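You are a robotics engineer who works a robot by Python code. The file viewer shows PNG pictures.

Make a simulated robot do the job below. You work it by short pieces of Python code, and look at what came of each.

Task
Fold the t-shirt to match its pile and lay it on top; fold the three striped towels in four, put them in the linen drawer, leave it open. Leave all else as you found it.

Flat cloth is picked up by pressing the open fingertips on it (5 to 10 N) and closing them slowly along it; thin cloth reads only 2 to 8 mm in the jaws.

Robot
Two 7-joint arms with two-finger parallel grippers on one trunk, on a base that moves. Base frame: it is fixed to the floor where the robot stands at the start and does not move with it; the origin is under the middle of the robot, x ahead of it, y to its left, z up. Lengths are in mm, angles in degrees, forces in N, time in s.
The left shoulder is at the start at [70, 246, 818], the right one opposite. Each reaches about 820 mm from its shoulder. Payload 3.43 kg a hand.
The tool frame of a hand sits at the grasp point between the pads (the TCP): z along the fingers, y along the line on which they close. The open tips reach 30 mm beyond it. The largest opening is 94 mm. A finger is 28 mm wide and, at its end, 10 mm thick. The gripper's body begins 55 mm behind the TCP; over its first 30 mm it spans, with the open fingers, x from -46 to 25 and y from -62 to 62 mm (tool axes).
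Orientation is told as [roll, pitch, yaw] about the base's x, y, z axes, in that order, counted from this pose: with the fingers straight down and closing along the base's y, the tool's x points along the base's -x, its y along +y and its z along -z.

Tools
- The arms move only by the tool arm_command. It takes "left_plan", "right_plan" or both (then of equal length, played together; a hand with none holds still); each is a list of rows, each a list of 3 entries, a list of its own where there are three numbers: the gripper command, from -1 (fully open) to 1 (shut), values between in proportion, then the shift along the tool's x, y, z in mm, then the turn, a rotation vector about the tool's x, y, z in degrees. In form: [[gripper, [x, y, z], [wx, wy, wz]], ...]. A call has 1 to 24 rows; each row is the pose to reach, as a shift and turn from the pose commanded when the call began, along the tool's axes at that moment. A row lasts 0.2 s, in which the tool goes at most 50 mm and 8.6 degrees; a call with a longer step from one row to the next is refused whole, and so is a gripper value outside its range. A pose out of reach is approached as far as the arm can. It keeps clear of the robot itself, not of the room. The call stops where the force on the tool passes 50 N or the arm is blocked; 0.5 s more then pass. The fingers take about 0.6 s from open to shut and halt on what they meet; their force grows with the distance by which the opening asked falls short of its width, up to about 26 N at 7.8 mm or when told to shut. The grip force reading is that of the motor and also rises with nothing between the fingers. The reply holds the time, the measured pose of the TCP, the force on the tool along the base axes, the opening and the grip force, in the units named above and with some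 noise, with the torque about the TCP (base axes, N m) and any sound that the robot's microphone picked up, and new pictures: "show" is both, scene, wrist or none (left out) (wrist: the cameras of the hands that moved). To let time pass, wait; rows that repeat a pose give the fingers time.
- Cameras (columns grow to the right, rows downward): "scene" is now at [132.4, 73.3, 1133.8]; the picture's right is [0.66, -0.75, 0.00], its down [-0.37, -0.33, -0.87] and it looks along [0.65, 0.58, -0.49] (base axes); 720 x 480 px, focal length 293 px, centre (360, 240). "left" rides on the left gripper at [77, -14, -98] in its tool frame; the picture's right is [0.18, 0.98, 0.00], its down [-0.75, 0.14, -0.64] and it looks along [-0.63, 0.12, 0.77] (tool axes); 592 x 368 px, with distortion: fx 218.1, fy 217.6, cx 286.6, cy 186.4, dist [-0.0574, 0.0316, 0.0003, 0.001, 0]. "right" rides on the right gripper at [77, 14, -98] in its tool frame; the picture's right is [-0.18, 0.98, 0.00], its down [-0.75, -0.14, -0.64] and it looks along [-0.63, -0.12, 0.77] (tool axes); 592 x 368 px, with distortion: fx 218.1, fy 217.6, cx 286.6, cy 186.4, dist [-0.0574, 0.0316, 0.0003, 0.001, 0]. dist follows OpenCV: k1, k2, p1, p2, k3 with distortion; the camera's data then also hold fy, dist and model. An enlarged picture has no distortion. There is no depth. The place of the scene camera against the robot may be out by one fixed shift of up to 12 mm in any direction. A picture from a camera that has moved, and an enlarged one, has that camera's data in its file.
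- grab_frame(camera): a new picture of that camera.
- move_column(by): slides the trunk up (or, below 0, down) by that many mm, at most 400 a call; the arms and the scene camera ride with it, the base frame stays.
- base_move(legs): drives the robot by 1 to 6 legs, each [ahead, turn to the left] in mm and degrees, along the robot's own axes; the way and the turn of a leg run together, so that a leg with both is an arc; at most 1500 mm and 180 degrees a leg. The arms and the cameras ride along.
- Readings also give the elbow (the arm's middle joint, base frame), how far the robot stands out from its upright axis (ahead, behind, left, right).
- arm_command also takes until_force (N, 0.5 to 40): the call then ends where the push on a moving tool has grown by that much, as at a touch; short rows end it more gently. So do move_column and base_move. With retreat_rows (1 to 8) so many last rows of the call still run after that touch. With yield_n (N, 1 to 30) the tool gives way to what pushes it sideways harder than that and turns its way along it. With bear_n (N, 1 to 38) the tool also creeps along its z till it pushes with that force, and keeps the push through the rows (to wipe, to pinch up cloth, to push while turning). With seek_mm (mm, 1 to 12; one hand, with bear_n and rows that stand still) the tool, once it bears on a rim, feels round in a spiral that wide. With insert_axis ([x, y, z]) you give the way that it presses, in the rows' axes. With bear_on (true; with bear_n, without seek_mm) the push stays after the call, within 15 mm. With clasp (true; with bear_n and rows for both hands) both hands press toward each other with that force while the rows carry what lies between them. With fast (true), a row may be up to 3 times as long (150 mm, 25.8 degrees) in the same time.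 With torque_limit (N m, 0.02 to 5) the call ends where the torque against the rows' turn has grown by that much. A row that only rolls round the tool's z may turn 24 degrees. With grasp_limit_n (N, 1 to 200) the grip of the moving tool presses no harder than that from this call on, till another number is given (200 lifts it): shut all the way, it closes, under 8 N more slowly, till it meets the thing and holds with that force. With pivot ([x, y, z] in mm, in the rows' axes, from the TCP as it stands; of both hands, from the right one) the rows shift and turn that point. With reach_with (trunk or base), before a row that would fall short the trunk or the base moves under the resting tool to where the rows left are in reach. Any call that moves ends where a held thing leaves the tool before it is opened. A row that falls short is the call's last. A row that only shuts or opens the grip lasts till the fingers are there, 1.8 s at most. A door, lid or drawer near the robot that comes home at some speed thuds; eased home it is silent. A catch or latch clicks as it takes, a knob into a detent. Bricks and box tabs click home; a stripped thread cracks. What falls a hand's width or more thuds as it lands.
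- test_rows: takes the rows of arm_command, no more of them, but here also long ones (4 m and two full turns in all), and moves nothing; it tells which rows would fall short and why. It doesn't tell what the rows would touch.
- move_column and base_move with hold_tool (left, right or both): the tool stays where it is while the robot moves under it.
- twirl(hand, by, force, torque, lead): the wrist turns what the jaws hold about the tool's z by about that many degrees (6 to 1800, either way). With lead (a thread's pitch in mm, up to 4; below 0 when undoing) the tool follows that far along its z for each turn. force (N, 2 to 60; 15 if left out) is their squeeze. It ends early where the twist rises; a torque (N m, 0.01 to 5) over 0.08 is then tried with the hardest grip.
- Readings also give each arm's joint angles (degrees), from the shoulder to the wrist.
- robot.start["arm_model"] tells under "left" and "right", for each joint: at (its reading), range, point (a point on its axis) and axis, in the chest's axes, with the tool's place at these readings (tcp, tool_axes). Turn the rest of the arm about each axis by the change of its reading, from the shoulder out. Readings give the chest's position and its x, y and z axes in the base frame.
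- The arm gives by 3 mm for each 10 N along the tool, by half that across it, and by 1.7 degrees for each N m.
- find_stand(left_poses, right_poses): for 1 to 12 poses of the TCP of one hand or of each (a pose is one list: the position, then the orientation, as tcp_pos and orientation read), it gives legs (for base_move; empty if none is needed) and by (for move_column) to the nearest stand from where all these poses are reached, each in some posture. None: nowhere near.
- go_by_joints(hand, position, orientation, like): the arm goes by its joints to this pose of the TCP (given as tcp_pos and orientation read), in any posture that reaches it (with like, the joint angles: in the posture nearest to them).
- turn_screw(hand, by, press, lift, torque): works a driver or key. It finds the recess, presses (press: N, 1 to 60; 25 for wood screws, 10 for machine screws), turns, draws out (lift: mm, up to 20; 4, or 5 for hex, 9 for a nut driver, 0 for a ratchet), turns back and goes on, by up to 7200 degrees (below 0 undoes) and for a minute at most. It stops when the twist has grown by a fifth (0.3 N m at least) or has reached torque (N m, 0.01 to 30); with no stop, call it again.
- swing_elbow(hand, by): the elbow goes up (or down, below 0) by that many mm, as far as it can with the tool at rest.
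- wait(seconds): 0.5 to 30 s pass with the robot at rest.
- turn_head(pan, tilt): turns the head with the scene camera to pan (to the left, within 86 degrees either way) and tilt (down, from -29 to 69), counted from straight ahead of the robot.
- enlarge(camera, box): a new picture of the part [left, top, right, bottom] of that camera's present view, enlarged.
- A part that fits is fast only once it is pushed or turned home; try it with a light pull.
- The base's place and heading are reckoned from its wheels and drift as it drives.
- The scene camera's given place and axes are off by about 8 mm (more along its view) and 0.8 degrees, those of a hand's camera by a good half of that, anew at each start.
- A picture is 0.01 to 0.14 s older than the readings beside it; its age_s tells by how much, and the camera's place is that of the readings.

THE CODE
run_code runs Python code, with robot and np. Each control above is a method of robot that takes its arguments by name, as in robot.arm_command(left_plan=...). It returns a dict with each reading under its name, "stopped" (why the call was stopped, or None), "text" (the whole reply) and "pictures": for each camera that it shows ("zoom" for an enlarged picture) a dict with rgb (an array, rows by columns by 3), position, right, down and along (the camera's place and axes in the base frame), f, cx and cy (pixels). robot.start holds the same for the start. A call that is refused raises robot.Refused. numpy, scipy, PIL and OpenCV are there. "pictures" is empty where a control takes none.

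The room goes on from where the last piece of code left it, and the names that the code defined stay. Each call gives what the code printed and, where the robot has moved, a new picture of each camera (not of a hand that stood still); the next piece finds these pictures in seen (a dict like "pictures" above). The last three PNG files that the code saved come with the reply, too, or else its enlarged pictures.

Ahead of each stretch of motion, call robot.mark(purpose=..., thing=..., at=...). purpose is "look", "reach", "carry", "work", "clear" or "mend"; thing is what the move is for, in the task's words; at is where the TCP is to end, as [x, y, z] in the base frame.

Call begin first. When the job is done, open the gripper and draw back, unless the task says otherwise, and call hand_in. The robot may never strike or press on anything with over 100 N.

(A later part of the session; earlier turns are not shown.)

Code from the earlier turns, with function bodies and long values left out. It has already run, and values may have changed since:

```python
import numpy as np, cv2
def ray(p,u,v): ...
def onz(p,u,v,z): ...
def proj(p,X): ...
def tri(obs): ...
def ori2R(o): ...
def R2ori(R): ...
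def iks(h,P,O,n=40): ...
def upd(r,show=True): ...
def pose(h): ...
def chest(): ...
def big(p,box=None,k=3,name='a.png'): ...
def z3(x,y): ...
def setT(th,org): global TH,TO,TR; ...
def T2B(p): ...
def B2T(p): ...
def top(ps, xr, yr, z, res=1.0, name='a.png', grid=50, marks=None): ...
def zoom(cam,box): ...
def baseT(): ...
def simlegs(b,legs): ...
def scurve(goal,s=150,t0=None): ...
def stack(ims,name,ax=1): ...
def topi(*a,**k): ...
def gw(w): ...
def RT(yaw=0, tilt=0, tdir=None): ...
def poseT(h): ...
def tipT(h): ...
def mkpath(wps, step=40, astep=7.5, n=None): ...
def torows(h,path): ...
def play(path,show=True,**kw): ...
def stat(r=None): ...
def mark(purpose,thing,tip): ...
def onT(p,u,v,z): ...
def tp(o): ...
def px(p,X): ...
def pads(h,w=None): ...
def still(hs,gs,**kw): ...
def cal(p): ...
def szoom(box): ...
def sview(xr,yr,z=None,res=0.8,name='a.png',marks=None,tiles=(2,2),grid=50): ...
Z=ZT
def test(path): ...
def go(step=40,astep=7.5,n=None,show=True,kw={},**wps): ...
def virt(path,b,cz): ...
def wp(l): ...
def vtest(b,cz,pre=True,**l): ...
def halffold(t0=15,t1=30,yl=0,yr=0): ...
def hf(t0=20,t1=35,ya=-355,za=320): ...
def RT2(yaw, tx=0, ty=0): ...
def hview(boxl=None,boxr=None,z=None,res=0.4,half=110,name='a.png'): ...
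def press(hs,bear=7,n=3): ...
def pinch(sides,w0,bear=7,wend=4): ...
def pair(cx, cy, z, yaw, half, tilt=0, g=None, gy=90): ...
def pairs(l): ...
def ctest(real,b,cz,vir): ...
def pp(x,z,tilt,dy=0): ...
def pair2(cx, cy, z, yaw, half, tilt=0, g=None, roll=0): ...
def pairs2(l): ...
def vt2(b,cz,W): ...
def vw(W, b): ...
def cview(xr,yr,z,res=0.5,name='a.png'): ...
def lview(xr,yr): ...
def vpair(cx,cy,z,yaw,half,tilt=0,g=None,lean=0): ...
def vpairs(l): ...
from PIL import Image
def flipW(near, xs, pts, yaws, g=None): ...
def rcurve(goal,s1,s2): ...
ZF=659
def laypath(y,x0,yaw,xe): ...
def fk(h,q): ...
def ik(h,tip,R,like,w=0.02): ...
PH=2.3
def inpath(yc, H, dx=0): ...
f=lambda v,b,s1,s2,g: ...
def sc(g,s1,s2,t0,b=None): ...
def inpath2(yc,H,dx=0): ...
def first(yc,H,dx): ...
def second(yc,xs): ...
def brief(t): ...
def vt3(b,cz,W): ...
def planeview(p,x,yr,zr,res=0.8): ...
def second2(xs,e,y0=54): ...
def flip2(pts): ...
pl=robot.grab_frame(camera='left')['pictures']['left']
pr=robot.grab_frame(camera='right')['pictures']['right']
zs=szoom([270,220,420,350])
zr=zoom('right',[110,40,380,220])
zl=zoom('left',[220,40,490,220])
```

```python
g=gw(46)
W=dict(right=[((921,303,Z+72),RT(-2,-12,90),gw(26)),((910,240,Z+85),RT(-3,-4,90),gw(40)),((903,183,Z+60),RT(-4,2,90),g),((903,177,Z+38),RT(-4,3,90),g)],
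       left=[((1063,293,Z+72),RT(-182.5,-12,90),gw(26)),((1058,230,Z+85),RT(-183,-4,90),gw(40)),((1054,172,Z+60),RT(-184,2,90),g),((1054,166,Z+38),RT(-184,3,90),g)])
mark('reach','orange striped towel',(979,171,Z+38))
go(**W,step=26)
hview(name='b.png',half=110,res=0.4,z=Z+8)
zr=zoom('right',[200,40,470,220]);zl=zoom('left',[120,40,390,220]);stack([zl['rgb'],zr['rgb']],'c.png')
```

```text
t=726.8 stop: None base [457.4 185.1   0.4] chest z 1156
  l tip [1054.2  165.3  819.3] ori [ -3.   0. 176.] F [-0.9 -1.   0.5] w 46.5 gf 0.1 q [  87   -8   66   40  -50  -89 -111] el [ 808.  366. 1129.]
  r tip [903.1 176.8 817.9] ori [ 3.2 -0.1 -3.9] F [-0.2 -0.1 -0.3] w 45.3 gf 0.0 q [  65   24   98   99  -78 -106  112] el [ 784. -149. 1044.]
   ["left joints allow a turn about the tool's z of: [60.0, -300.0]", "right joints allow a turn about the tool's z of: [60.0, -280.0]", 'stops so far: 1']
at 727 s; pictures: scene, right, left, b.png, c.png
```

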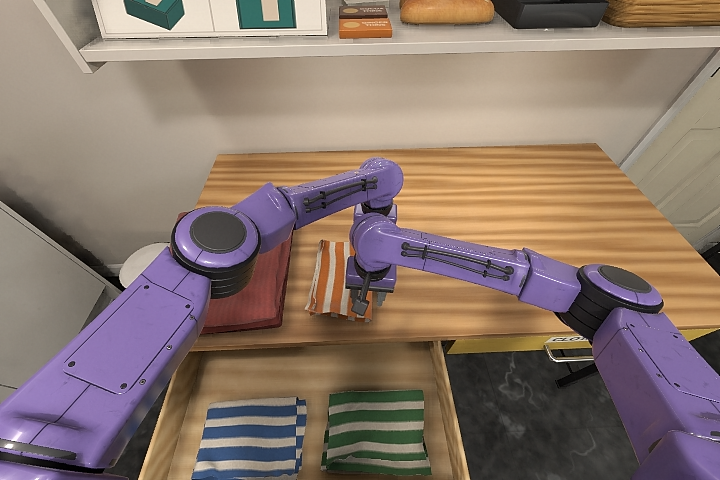

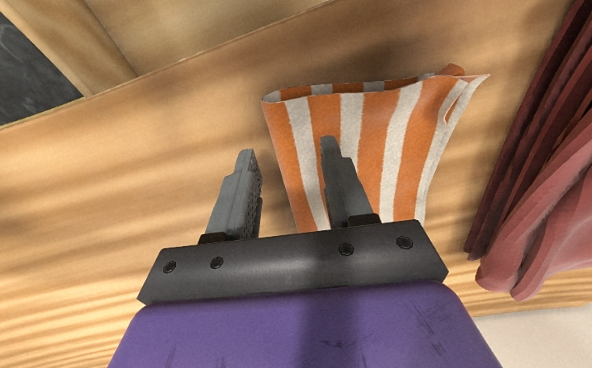

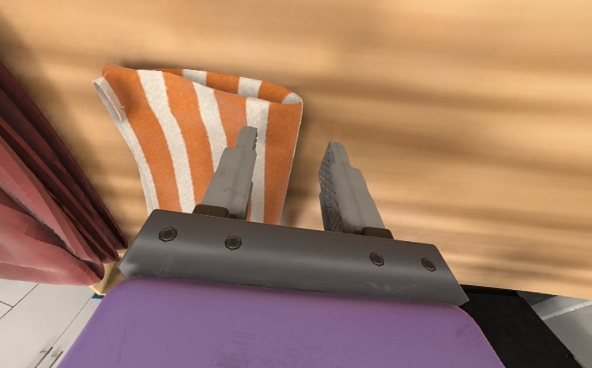

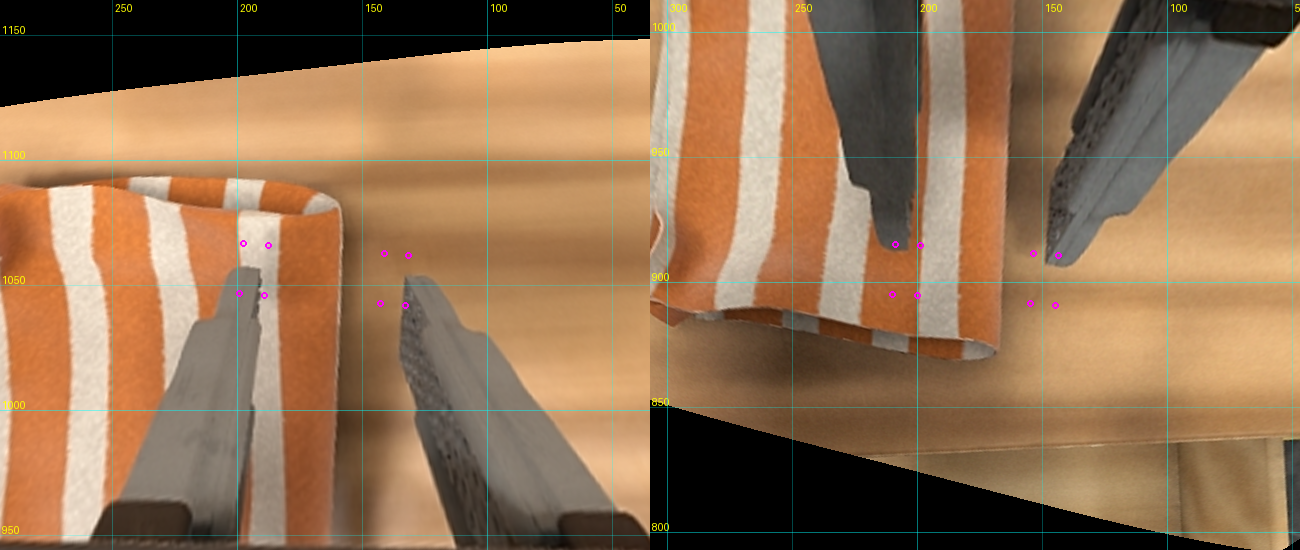

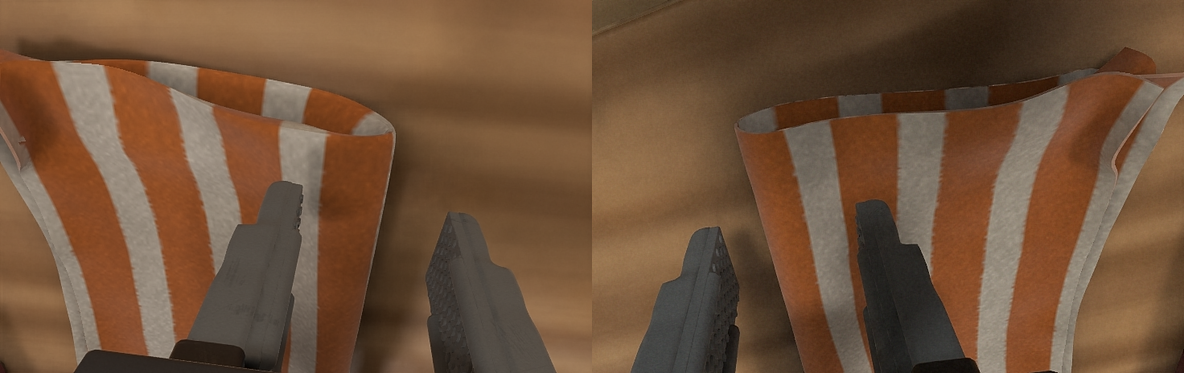

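```python
mark('reach','orange striped towel',(979,177,Z+3))
go(left=[((1053,172,Z+22),RT(-183,3,90),g),((1053,172.5,Z+6),RT(-183,3,90),g)],right=[((905,180,Z+22),RT(-3,3,90),g),((905,180.5,Z+6),RT(-3,3,90),g)],step=11,show=False)
press(['left','right']);stat()
zr=zoom('right',[200,60,410,200]);zl=zoom('left',[170,60,380,200]);stack([zl['rgb'],zr['rgb']],'c.png')
```

```text
t=729.8 stop: None base [457.4 185.1   0.4] chest z 1156
  l tip [1052.5  172.8  781.7] ori [ -3.1  -0.3 177.1] F [-0.3 -1.4  5.6] w 46.5 gf 0.0 q [  82  -10   64   35  -51  -86 -114] el [ 803.  358. 1107.]
  r tip [905.  181.3 782.3] ori [ 3.5  0.3 -3.1] F [ 0.3 -1.1  6.4] w 45.0 gf 0.1 q [  62   22   97   95  -84 -102  107] el [ 778. -141. 1027.]
at 730 s; pictures: scene, right, left, c.png
```

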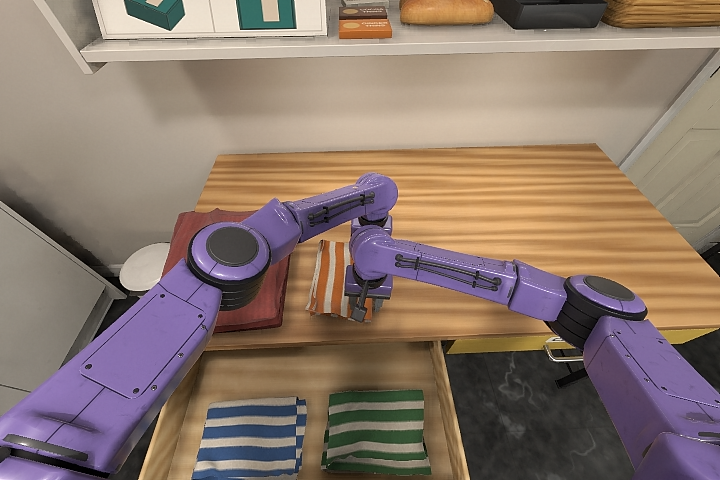

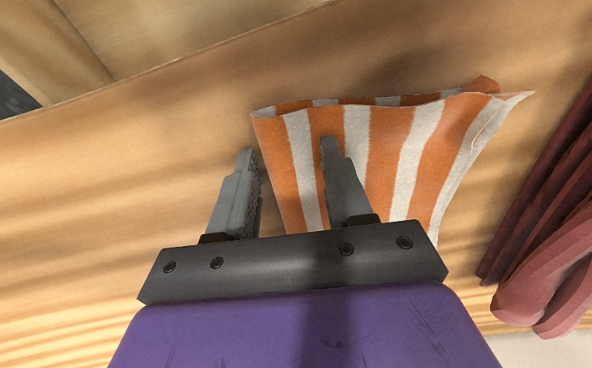

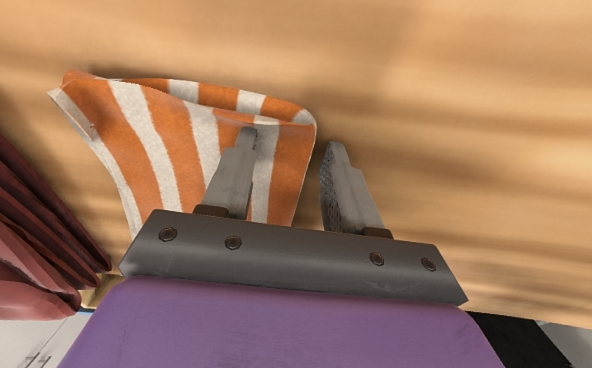

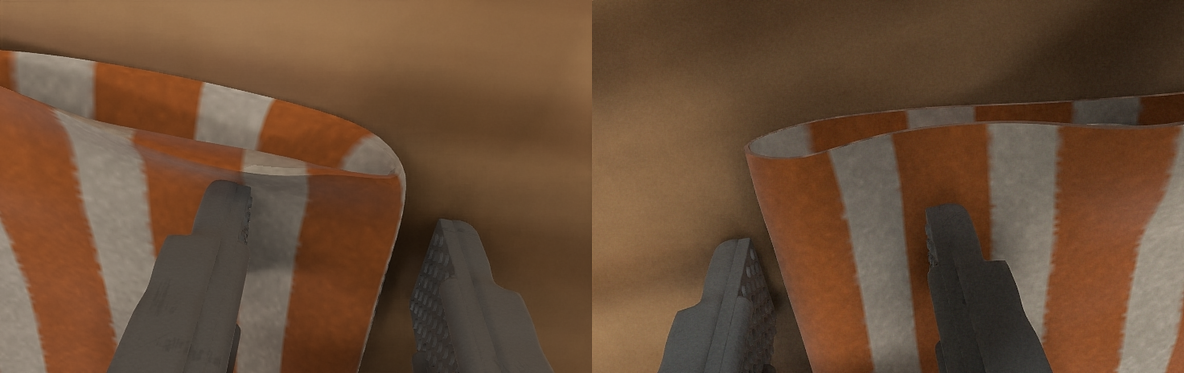

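```python
mark('work','orange striped towel',(979,195,Z+2))
pinch(dict(left=-1,right=1),46,wend=10)
zr=zoom('right',[220,60,430,200]);zl=zoom('left',[150,60,360,200]);stack([zl['rgb'],zr['rgb']],'c.png')
```

```text
t=731.7 stop: None base [457.4 185.1   0.4] chest z 1156
  l tip [1053.4  190.3  782.9] ori [ -3.   -0.1 177.2] F [-1.3 -3.3  6.2] w 11.5 gf 26.0 q [  84   -6   64   41  -52  -84 -113] el [ 809.  379. 1114.]
  r tip [905.5 198.8 783.1] ori [ 2.9  0.1 -3.1] F [ 0.9 -2.   6.7] w 13.9 gf 25.5 q [  63   19   96   92  -83 -102  108] el [ 784. -123. 1029.]
   ["left joints allow a turn about the tool's z of: [60.0, -300.0]", "right joints allow a turn about the tool's z of: [60.0, -280.0]", 'stops so far: 1']
at 732 s; pictures: scene, right, left, c.png
```

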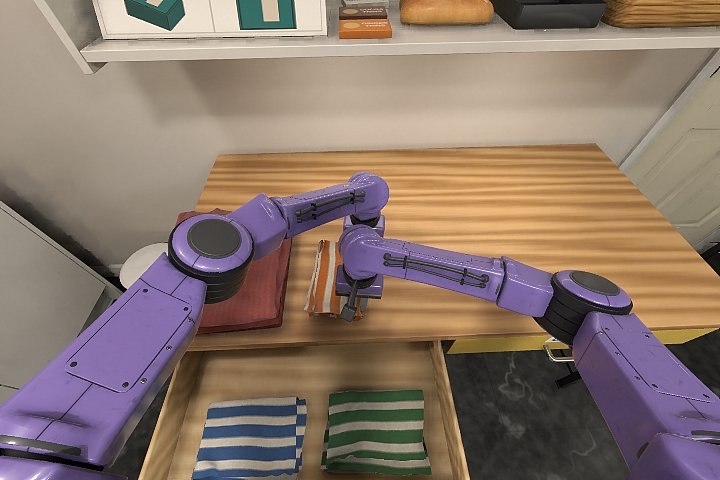

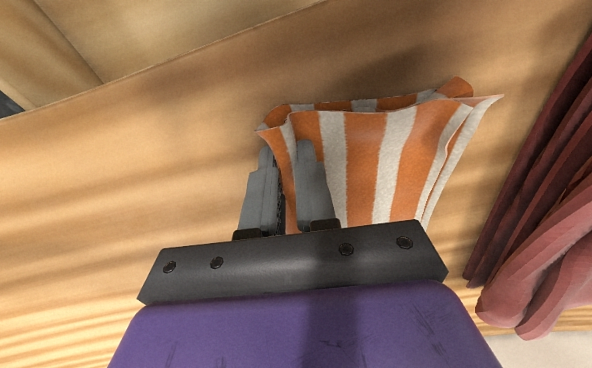

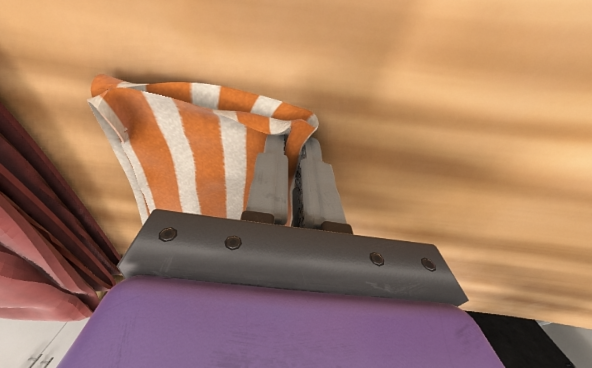

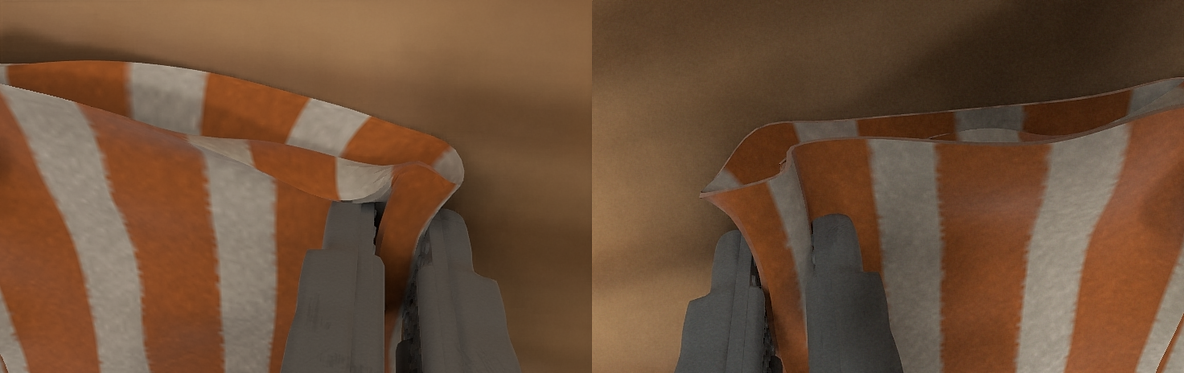

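```python
H=74.
Wl=pairs2([(980,212,Z+55,-93,H,0),(982,232,Z+125,-88,H,0),(955,222,Z+172,-56,H,0),(890,192,Z+185,-17,H,0),(840,175,Z+185,0.4,H,0)])
pa=mkpath(Wl,step=28);print(len(pa['left']),test(pa))
Win=pairs2([(598,173,Z+185,0.4,H,0),(520,168,925,1,H,0)]+inpath2(163,H,4))
for bx in (235,215,195):
    for cz in (1156,1190,1222):
        print(bx,cz,brief(ctest(Wl,(bx,183.5,0.4),cz,Win)))
```

```text
17 True
235 1156 right hand would fall short: row 8  joint 4 at its end (1 is at the shoulder) 32.0
235 1190 OK
235 1222 OK
215 1156 OK
215 1190 OK
215 1222 OK
195 1156 OK
195 1190 OK
195 1222 OK
at 732 s; pictures: scene
```

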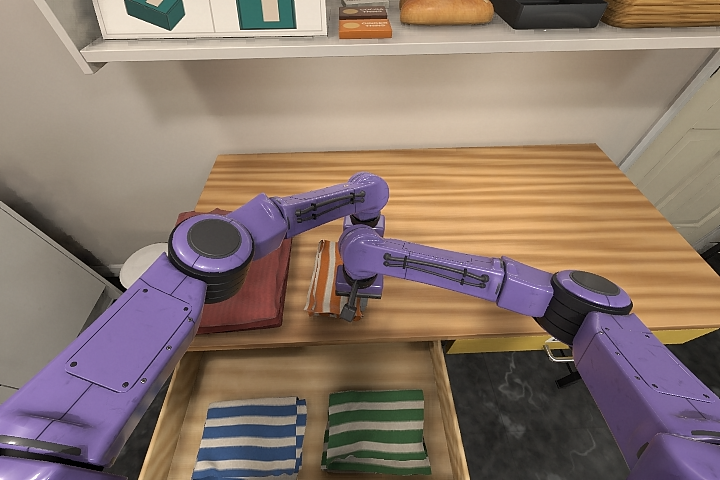

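```python
mark('carry','orange striped towel',(713,166,ZF+42))
r=play(pa)
zr=zoom('right',[200,40,380,180]);zl=zoom('left',[200,40,380,180]);stack([zl['rgb'],zr['rgb']],'c.png')
z=szoom([270,200,470,380]);Image.fromarray(z['rgb']).save('a.png')
```

```text
t=736.6 stop: None base [457.4 185.1   0.4] chest z 1156
  l tip [840.4 249.7 964.7] ori [ -0.3  -0.1 -89.8] F [-0.7 -0.9  0.6] w 10.5 gf 23.2 q [139  21  49 120 -35 -67  -1] el [ 723.  515. 1353.]
  r tip [841.7 100.9 962.9] ori [ 0.5 -0.2 90.4] F [0.2 0.6 0.2] w 5.6 gf 4.3 q [  71   37  113  123  -45 -137   44] el [ 769. -212. 1086.]
   ["left joints allow a turn about the tool's z of: [230.0, -190.0]", "right joints allow a turn about the tool's z of: [230.0, -230.0]", 'stops so far: 1']
at 737 s; pictures: scene, right, left, c.png, a.png
```

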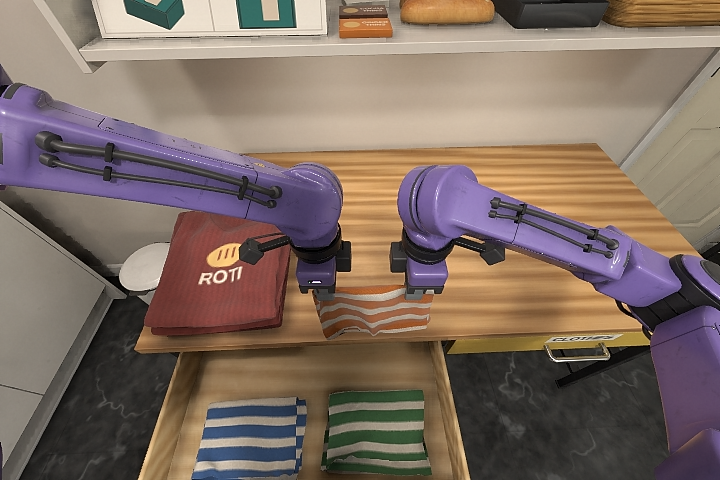

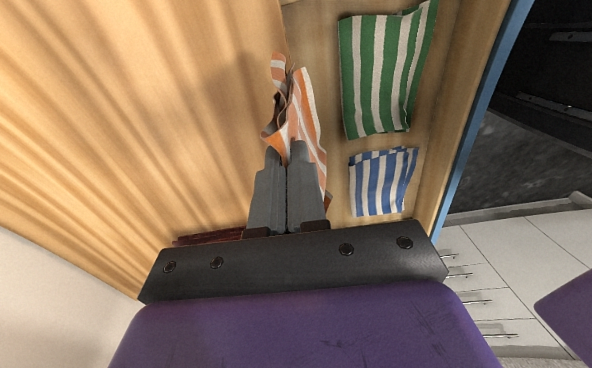

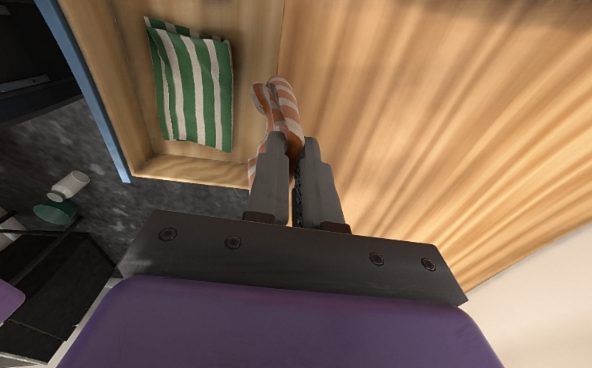

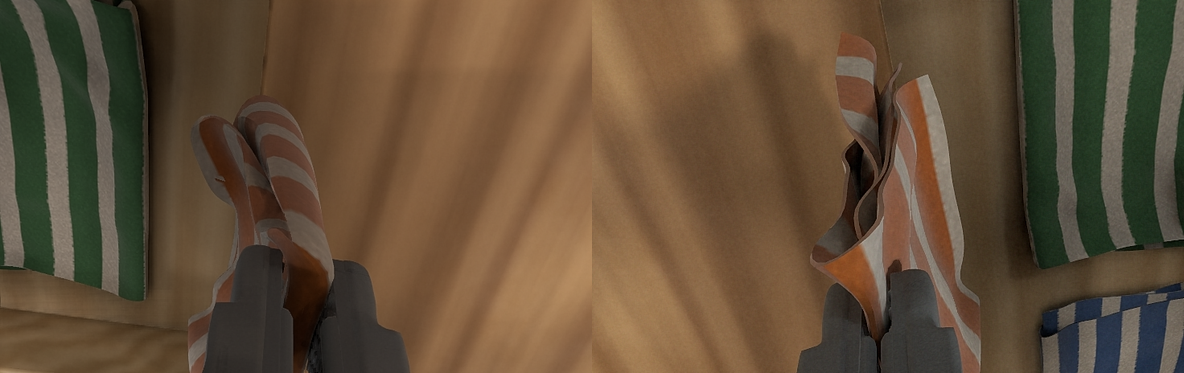

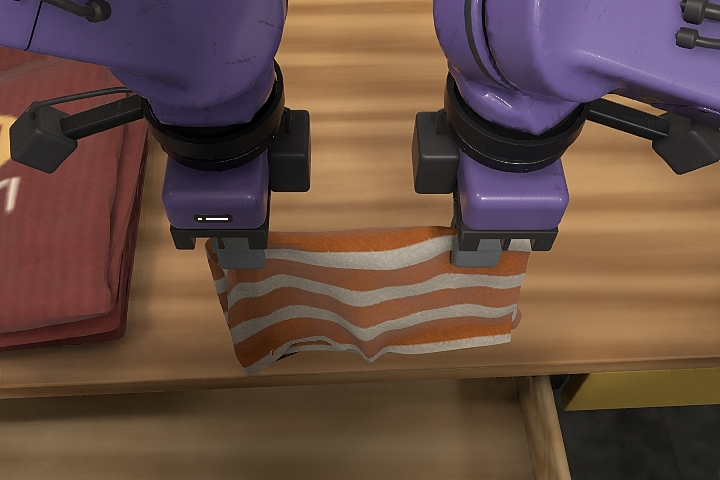

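```python
r=robot.base_move(legs=[[-250,0]]);upd(r,False);stat(r)
Win=pairs2([(520,168,925,1,H,0)]+inpath2(163,H,4))
pa=mkpath(Win,step=22);print(len(pa['left']),test(pa))
s=sview((440,860),(-40,620),z=ZF+10,name='a.png',res=0.7)
s=sview((440,860),(-40,620),z=750,name='b.png',res=0.7)
```

```text
t=741.4 stop: None base [210.1 181.9   0.6] chest z 1156
  l tip [592.9 247.6 963.8] ori [ -0.5  -0.1 -89.8] F [ 0.5 -1.3  0.2] w 10.8 gf 23.7 q [139  21  49 120 -35 -67  -1] el [ 473.  513. 1353.]
  r tip [593.9  98.7 962.1] ori [ 0.3 -0.2 90.3] F [-0.2  0.4 -0.5] w 5.6 gf 4.0 q [  71   37  113  123  -45 -137   44] el [ 518. -215. 1086.]
   ['stops so far: 1']
21 True
at 744 s; pictures: scene, right, left, a.png, b.png
```

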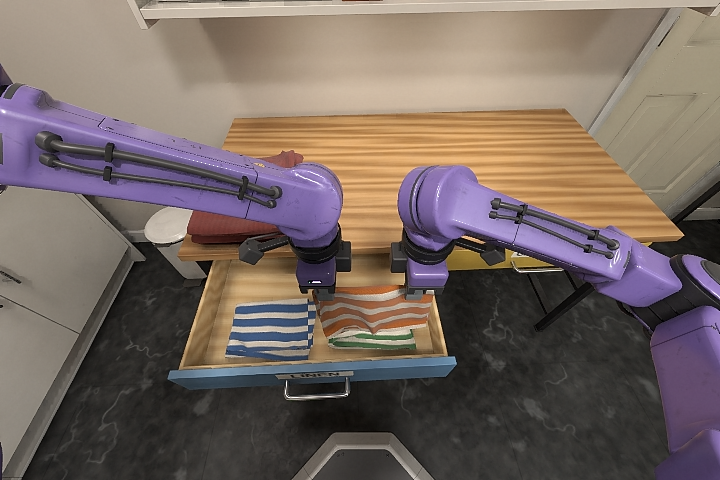

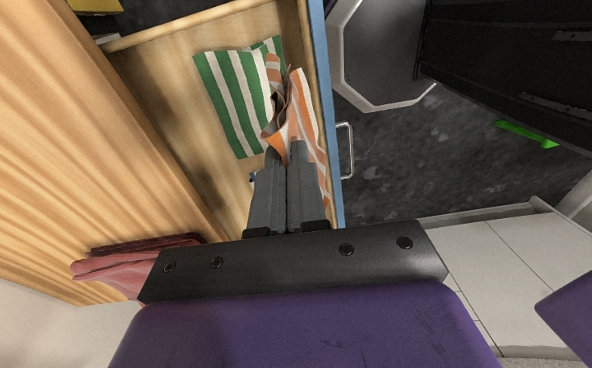

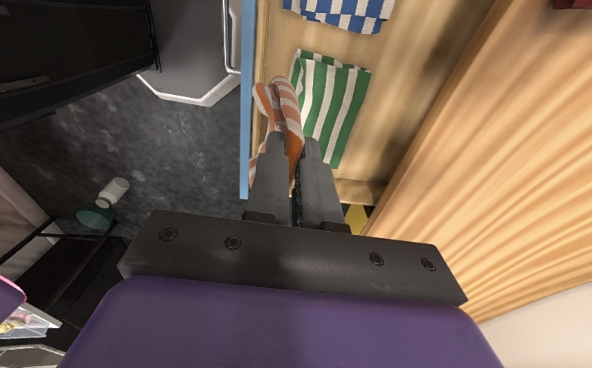

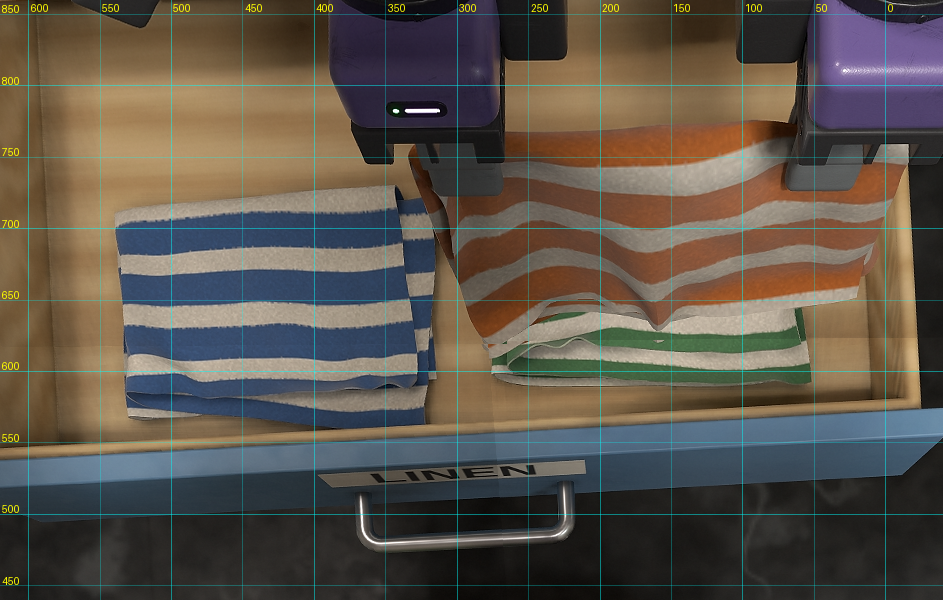

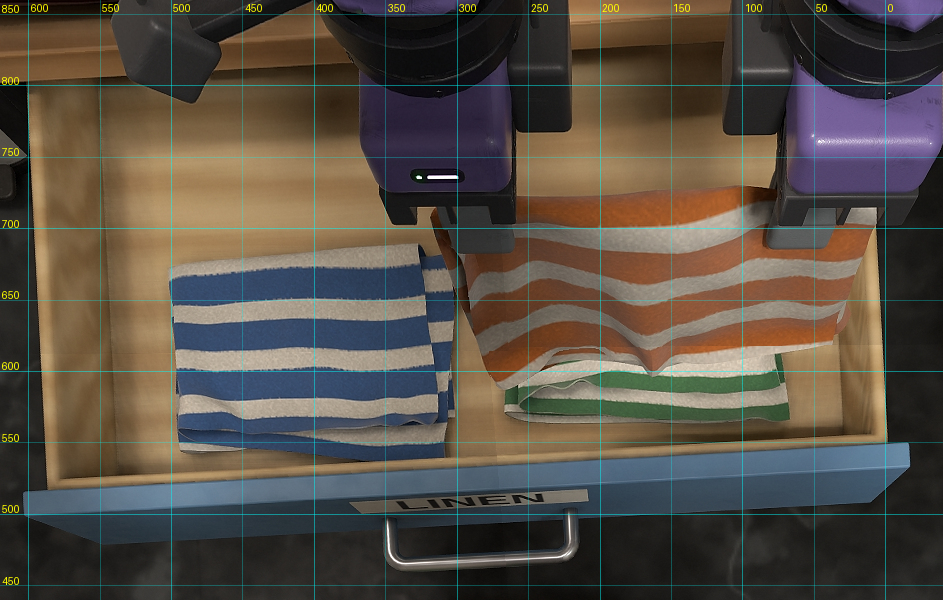

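```python
mark('carry','orange striped towel',(713,166,ZF+42))
r=play(pa)
zr=zoom('right',[230,40,530,240]);zl=zoom('left',[60,40,360,240]);stack([zl['rgb'],zr['rgb']],'c.png')
s=sview((500,860),(-40,380),z=ZF+22,name='a.png',res=0.5,marks=pads('left')+pads('right'))
```

```text
t=748.5 stop: None base [209.9 181.9   0.6] chest z 1156
  l tip [708.5 240.8 702.4] ori [-11.8  -0.1 -87.6] F [-0.1 -0.5 -0.2] w 10.8 gf 23.3 q [ 88   3  44  62 -36 -67 -26] el [ 566.  427. 1127.]
  r tip [714.3  92.8 702.7] ori [12.  -0.1 92.3] F [-0.1  0.7 -0.4] w 5.6 gf 4.0 q [  47   15  118   65  -87 -114  -13] el [ 501. -112.  973.]
   ["left joints allow a turn about the tool's z of: [160.0, -230.0]", "right joints allow a turn about the tool's z of: [180.0, -160.0]", 'stops so far: 1']
at 749 s; pictures: scene, right, left, c.png, a.png
```

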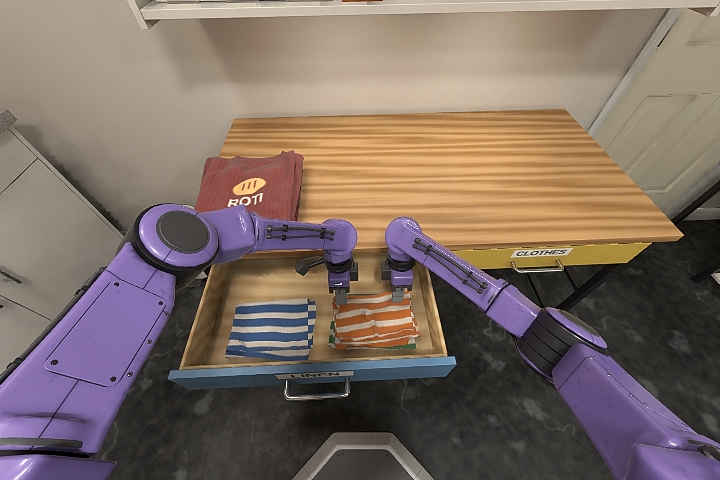

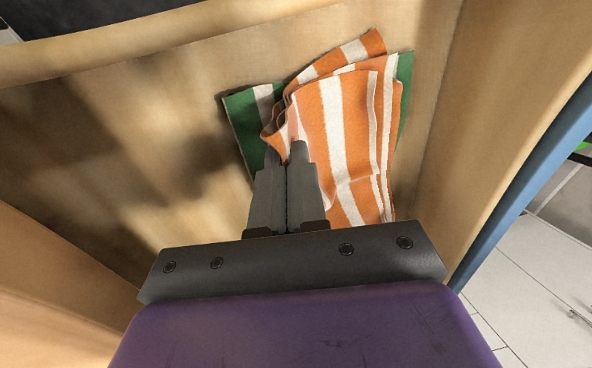

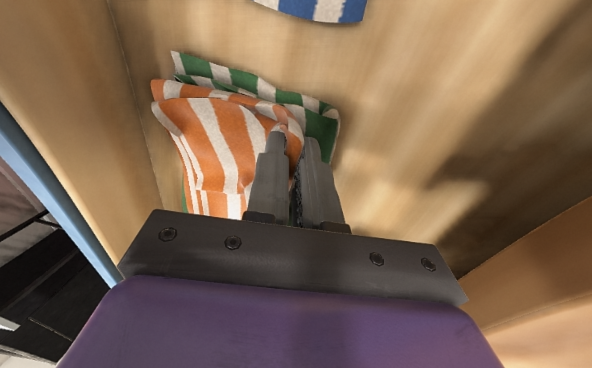

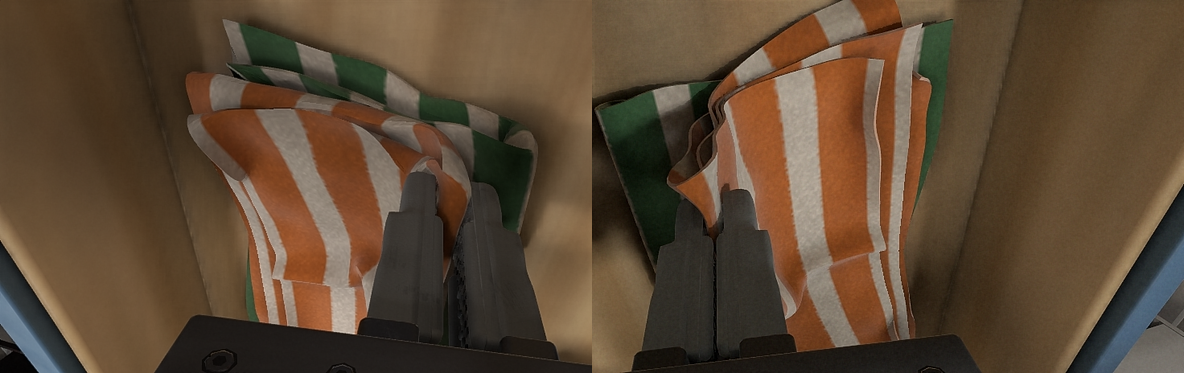

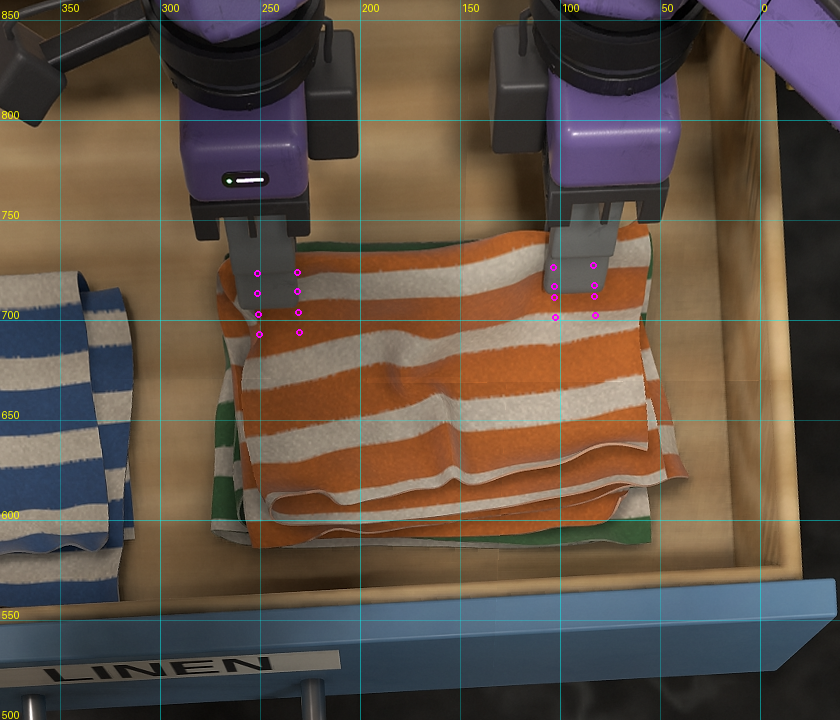

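```python
e=inpath2(163,H,4)[-1]
mark('clear','orange striped towel',(e[0]+29,e[1],e[2]+18))
still(['left','right'],[gw(26)]*2)
go(**pairs2([(e[0]+14,e[1]+0.6,e[2]+3,PH,H,-9,gw(26)),(e[0]+29,e[1]+1.2,e[2]+18,PH,H,-4,gw(26))]),step=11)
zr=zoom('right',[210,20,510,220]);zl=zoom('left',[80,20,380,220]);stack([zl['rgb'],zr['rgb']],'c.png')
```

```text
t=750.7 stop: None base [209.9 181.9   0.6] chest z 1155
  l tip [739.4 241.  718.8] ori [ -4.    0.1 -87.6] F [ 0.3 -1.   0.4] w 25.7 gf 0.1 q [ 93   3  41  66 -42 -60 -24] el [ 567.  425. 1148.]
  r tip [745.   93.9 719. ] ori [ 4.   0.2 92.3] F [-0.6  0.1 -0.4] w 25.7 gf 0.0 q [  49   16  118   69  -94 -109  -13] el [ 504. -119.  977.]
   ["left joints allow a turn about the tool's z of: [160.0, -220.0]", "right joints allow a turn about the tool's z of: [190.0, -150.0]", 'stops so far: 1']
at 751 s; pictures: scene, right, left, c.png
```

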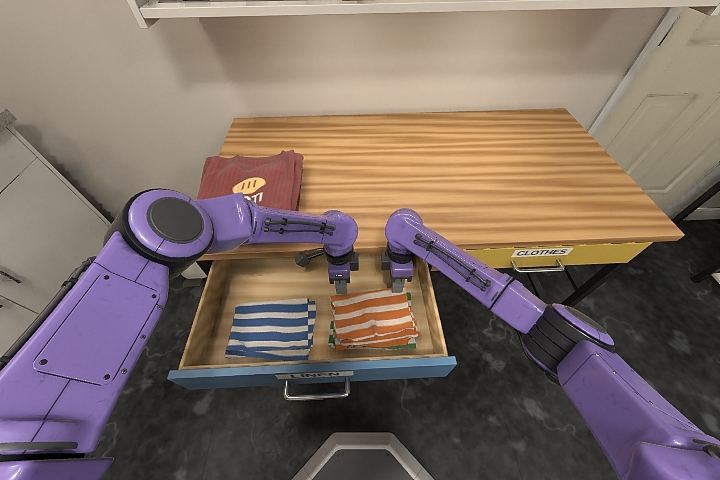

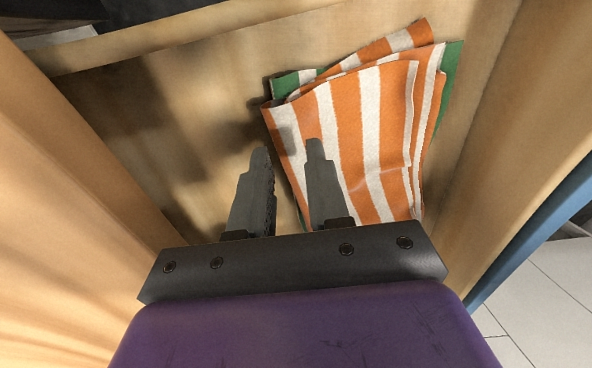

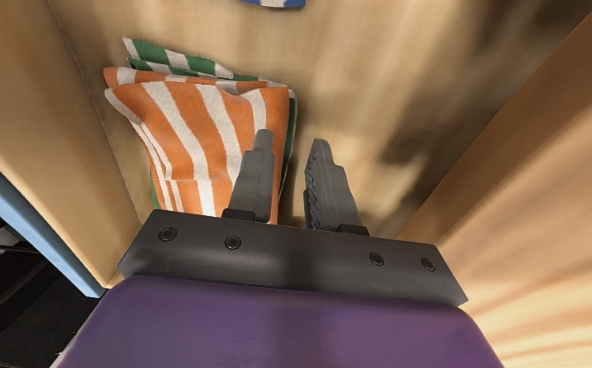

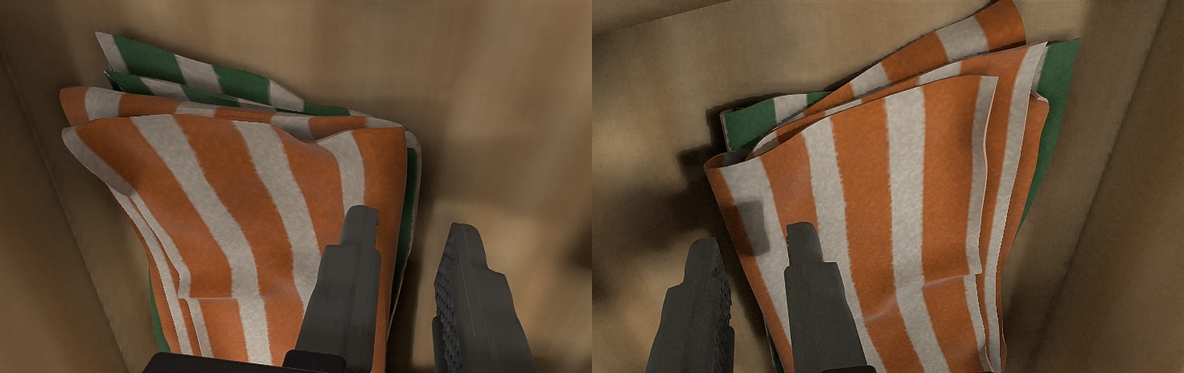

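```python
W=pairs2([(728,168,800,PH,H+2,0,gw(32)),(670,172,900,1,H+45,0,-0.6),(580,180,960,0.6,230,0,-1)])
pa=mkpath(W,step=36);print(len(pa['left']),test(pa))
mark('clear','orange striped towel',(580,180,960))
r=play(pa)
s=sview((500,860),(-40,620),z=ZF+22,name='a.png',res=0.6)
z=szoom([190,270,470,400]);Image.fromarray(z['rgb']).save('b.png')
z=szoom([170,135,330,255]);Image.fromarray(z['rgb']).save('c.png')
```

```text
11 True
t=754.2 stop: None base [209.9 181.9   0.6] chest z 1156
  l tip [578.1 411.5 960.1] ori [ -0.2   0.1 -89.7] F [-0.5 -0.8  0.5] w 93.6 gf 0.1 q [155  49  26 134 -44 -74 -15] el [ 381.  642. 1325.]
  r tip [582.4 -50.4 959.7] ori [ 0.1  0.1 90.8] F [-0.2 -0.   0.1] w 93.6 gf 0.0 q [  64   70  122  134  -46 -127   16] el [ 402. -325. 1115.]
   ["left joints allow a turn about the tool's z of: [170.0, -270.0]", "right joints allow a turn about the tool's z of: [160.0, -200.0]", 'stops so far: 1']
at 754 s; pictures: scene, right, left, a.png, b.png, c.png
```

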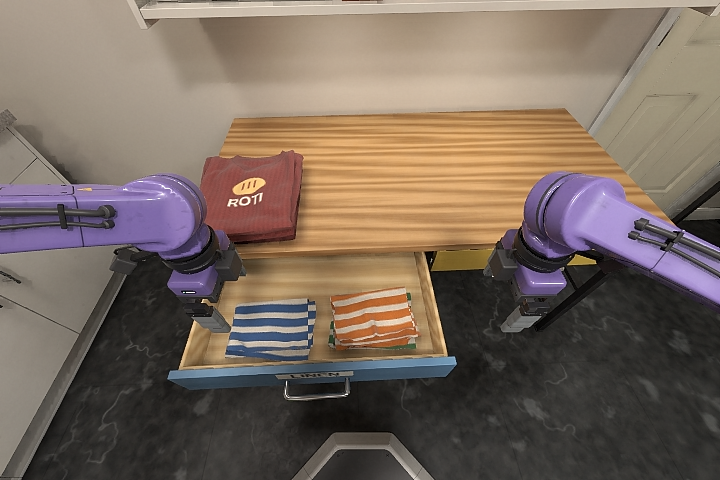

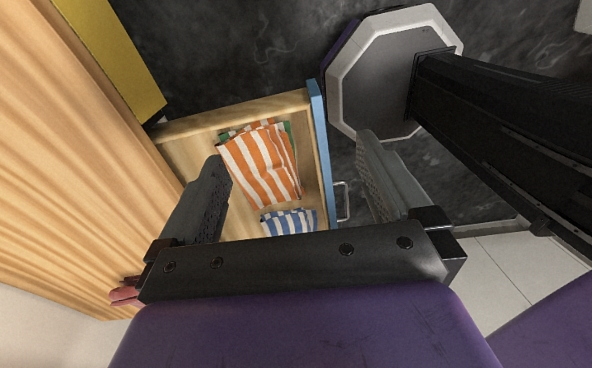

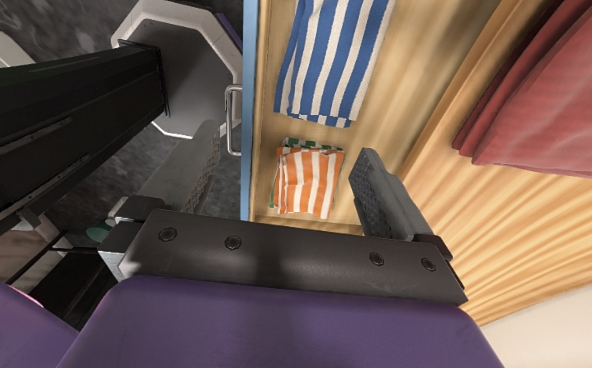

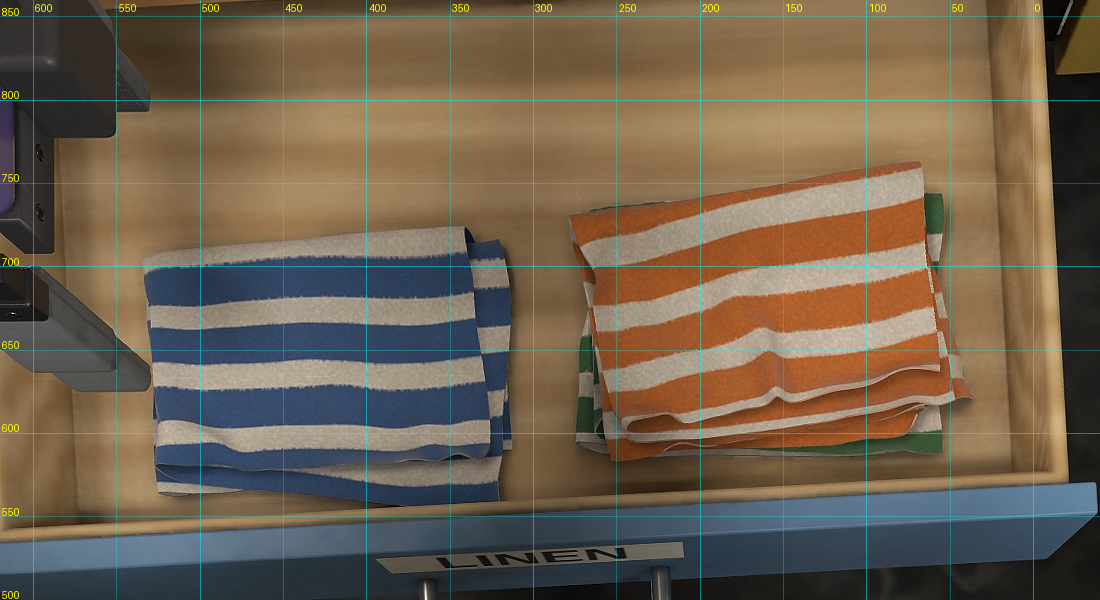

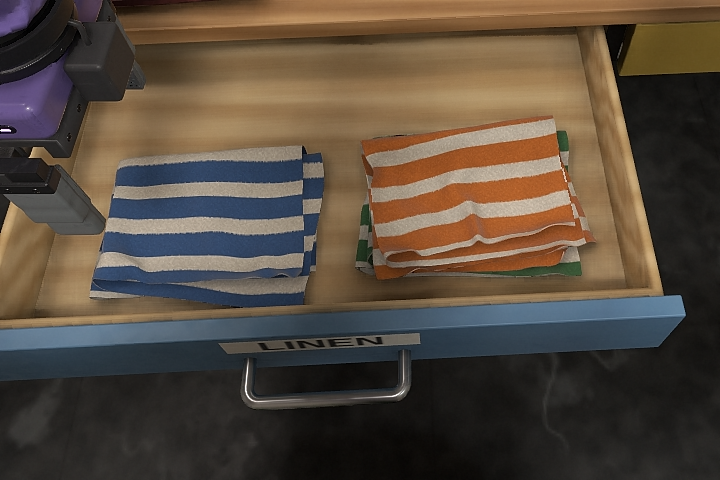

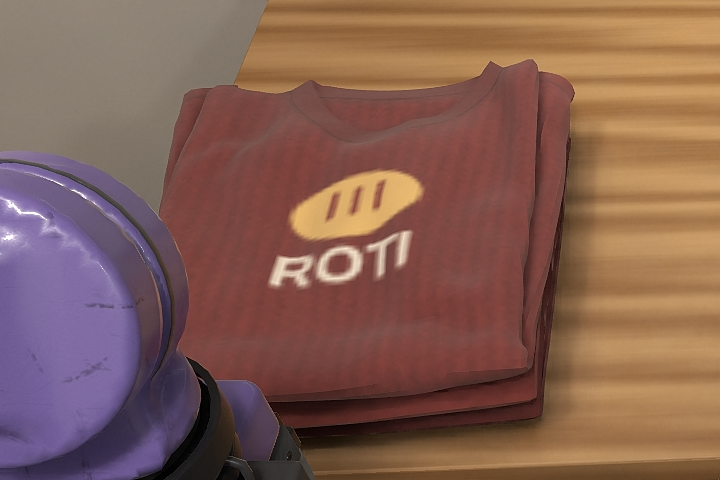

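```python
zr=zoom('right',[205,110,325,215]);zl=zoom('left',[250,125,370,230]);stack([zl['rgb'],zr['rgb']],'a.png')
z=szoom([320,275,430,360]);Image.fromarray(z['rgb']).save('b.png')
P=robot.start['pictures'];print(list(P))
sc0=P['scene']['rgb'];im=np.zeros((480+368,1184,3),np.uint8);im[:480,:720]=sc0
im[480:,:592]=P['left']['rgb'];im[480:,592:]=P['right']['rgb'];Image.fromarray(im).save('c.png')
```

```text
['scene', 'right', 'left']
at 754 s; pictures: a.png, b.png, c.png
```

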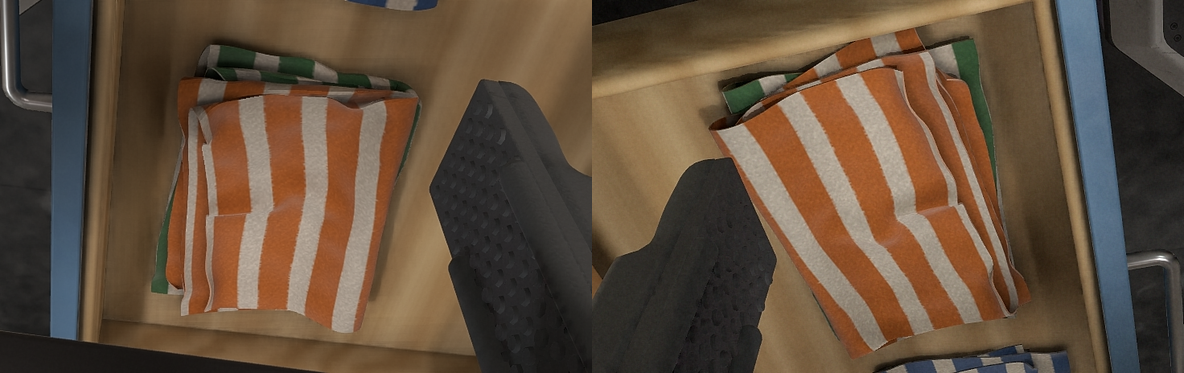

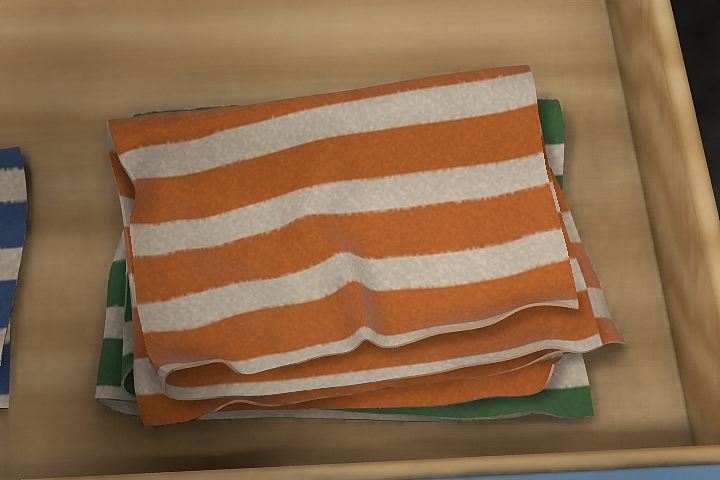

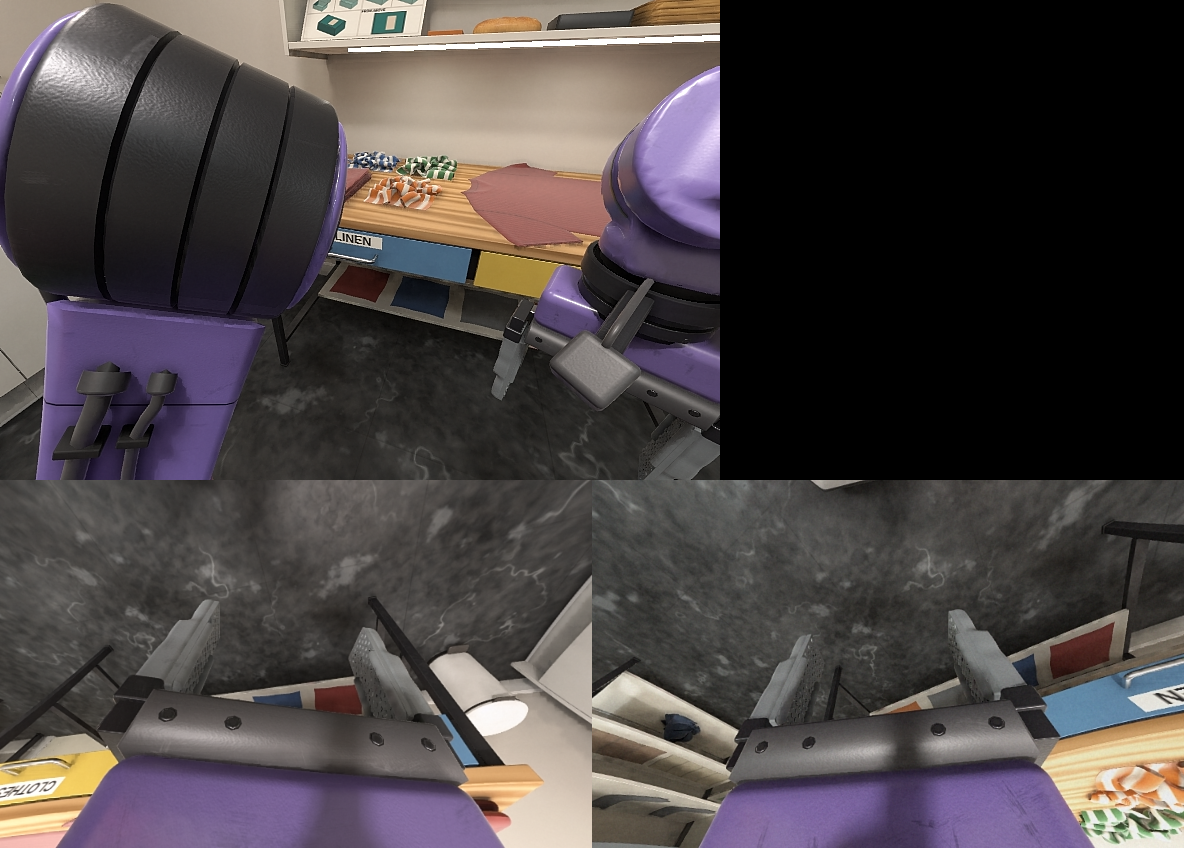

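Request:
hand_in()

```text
Handed in.
```

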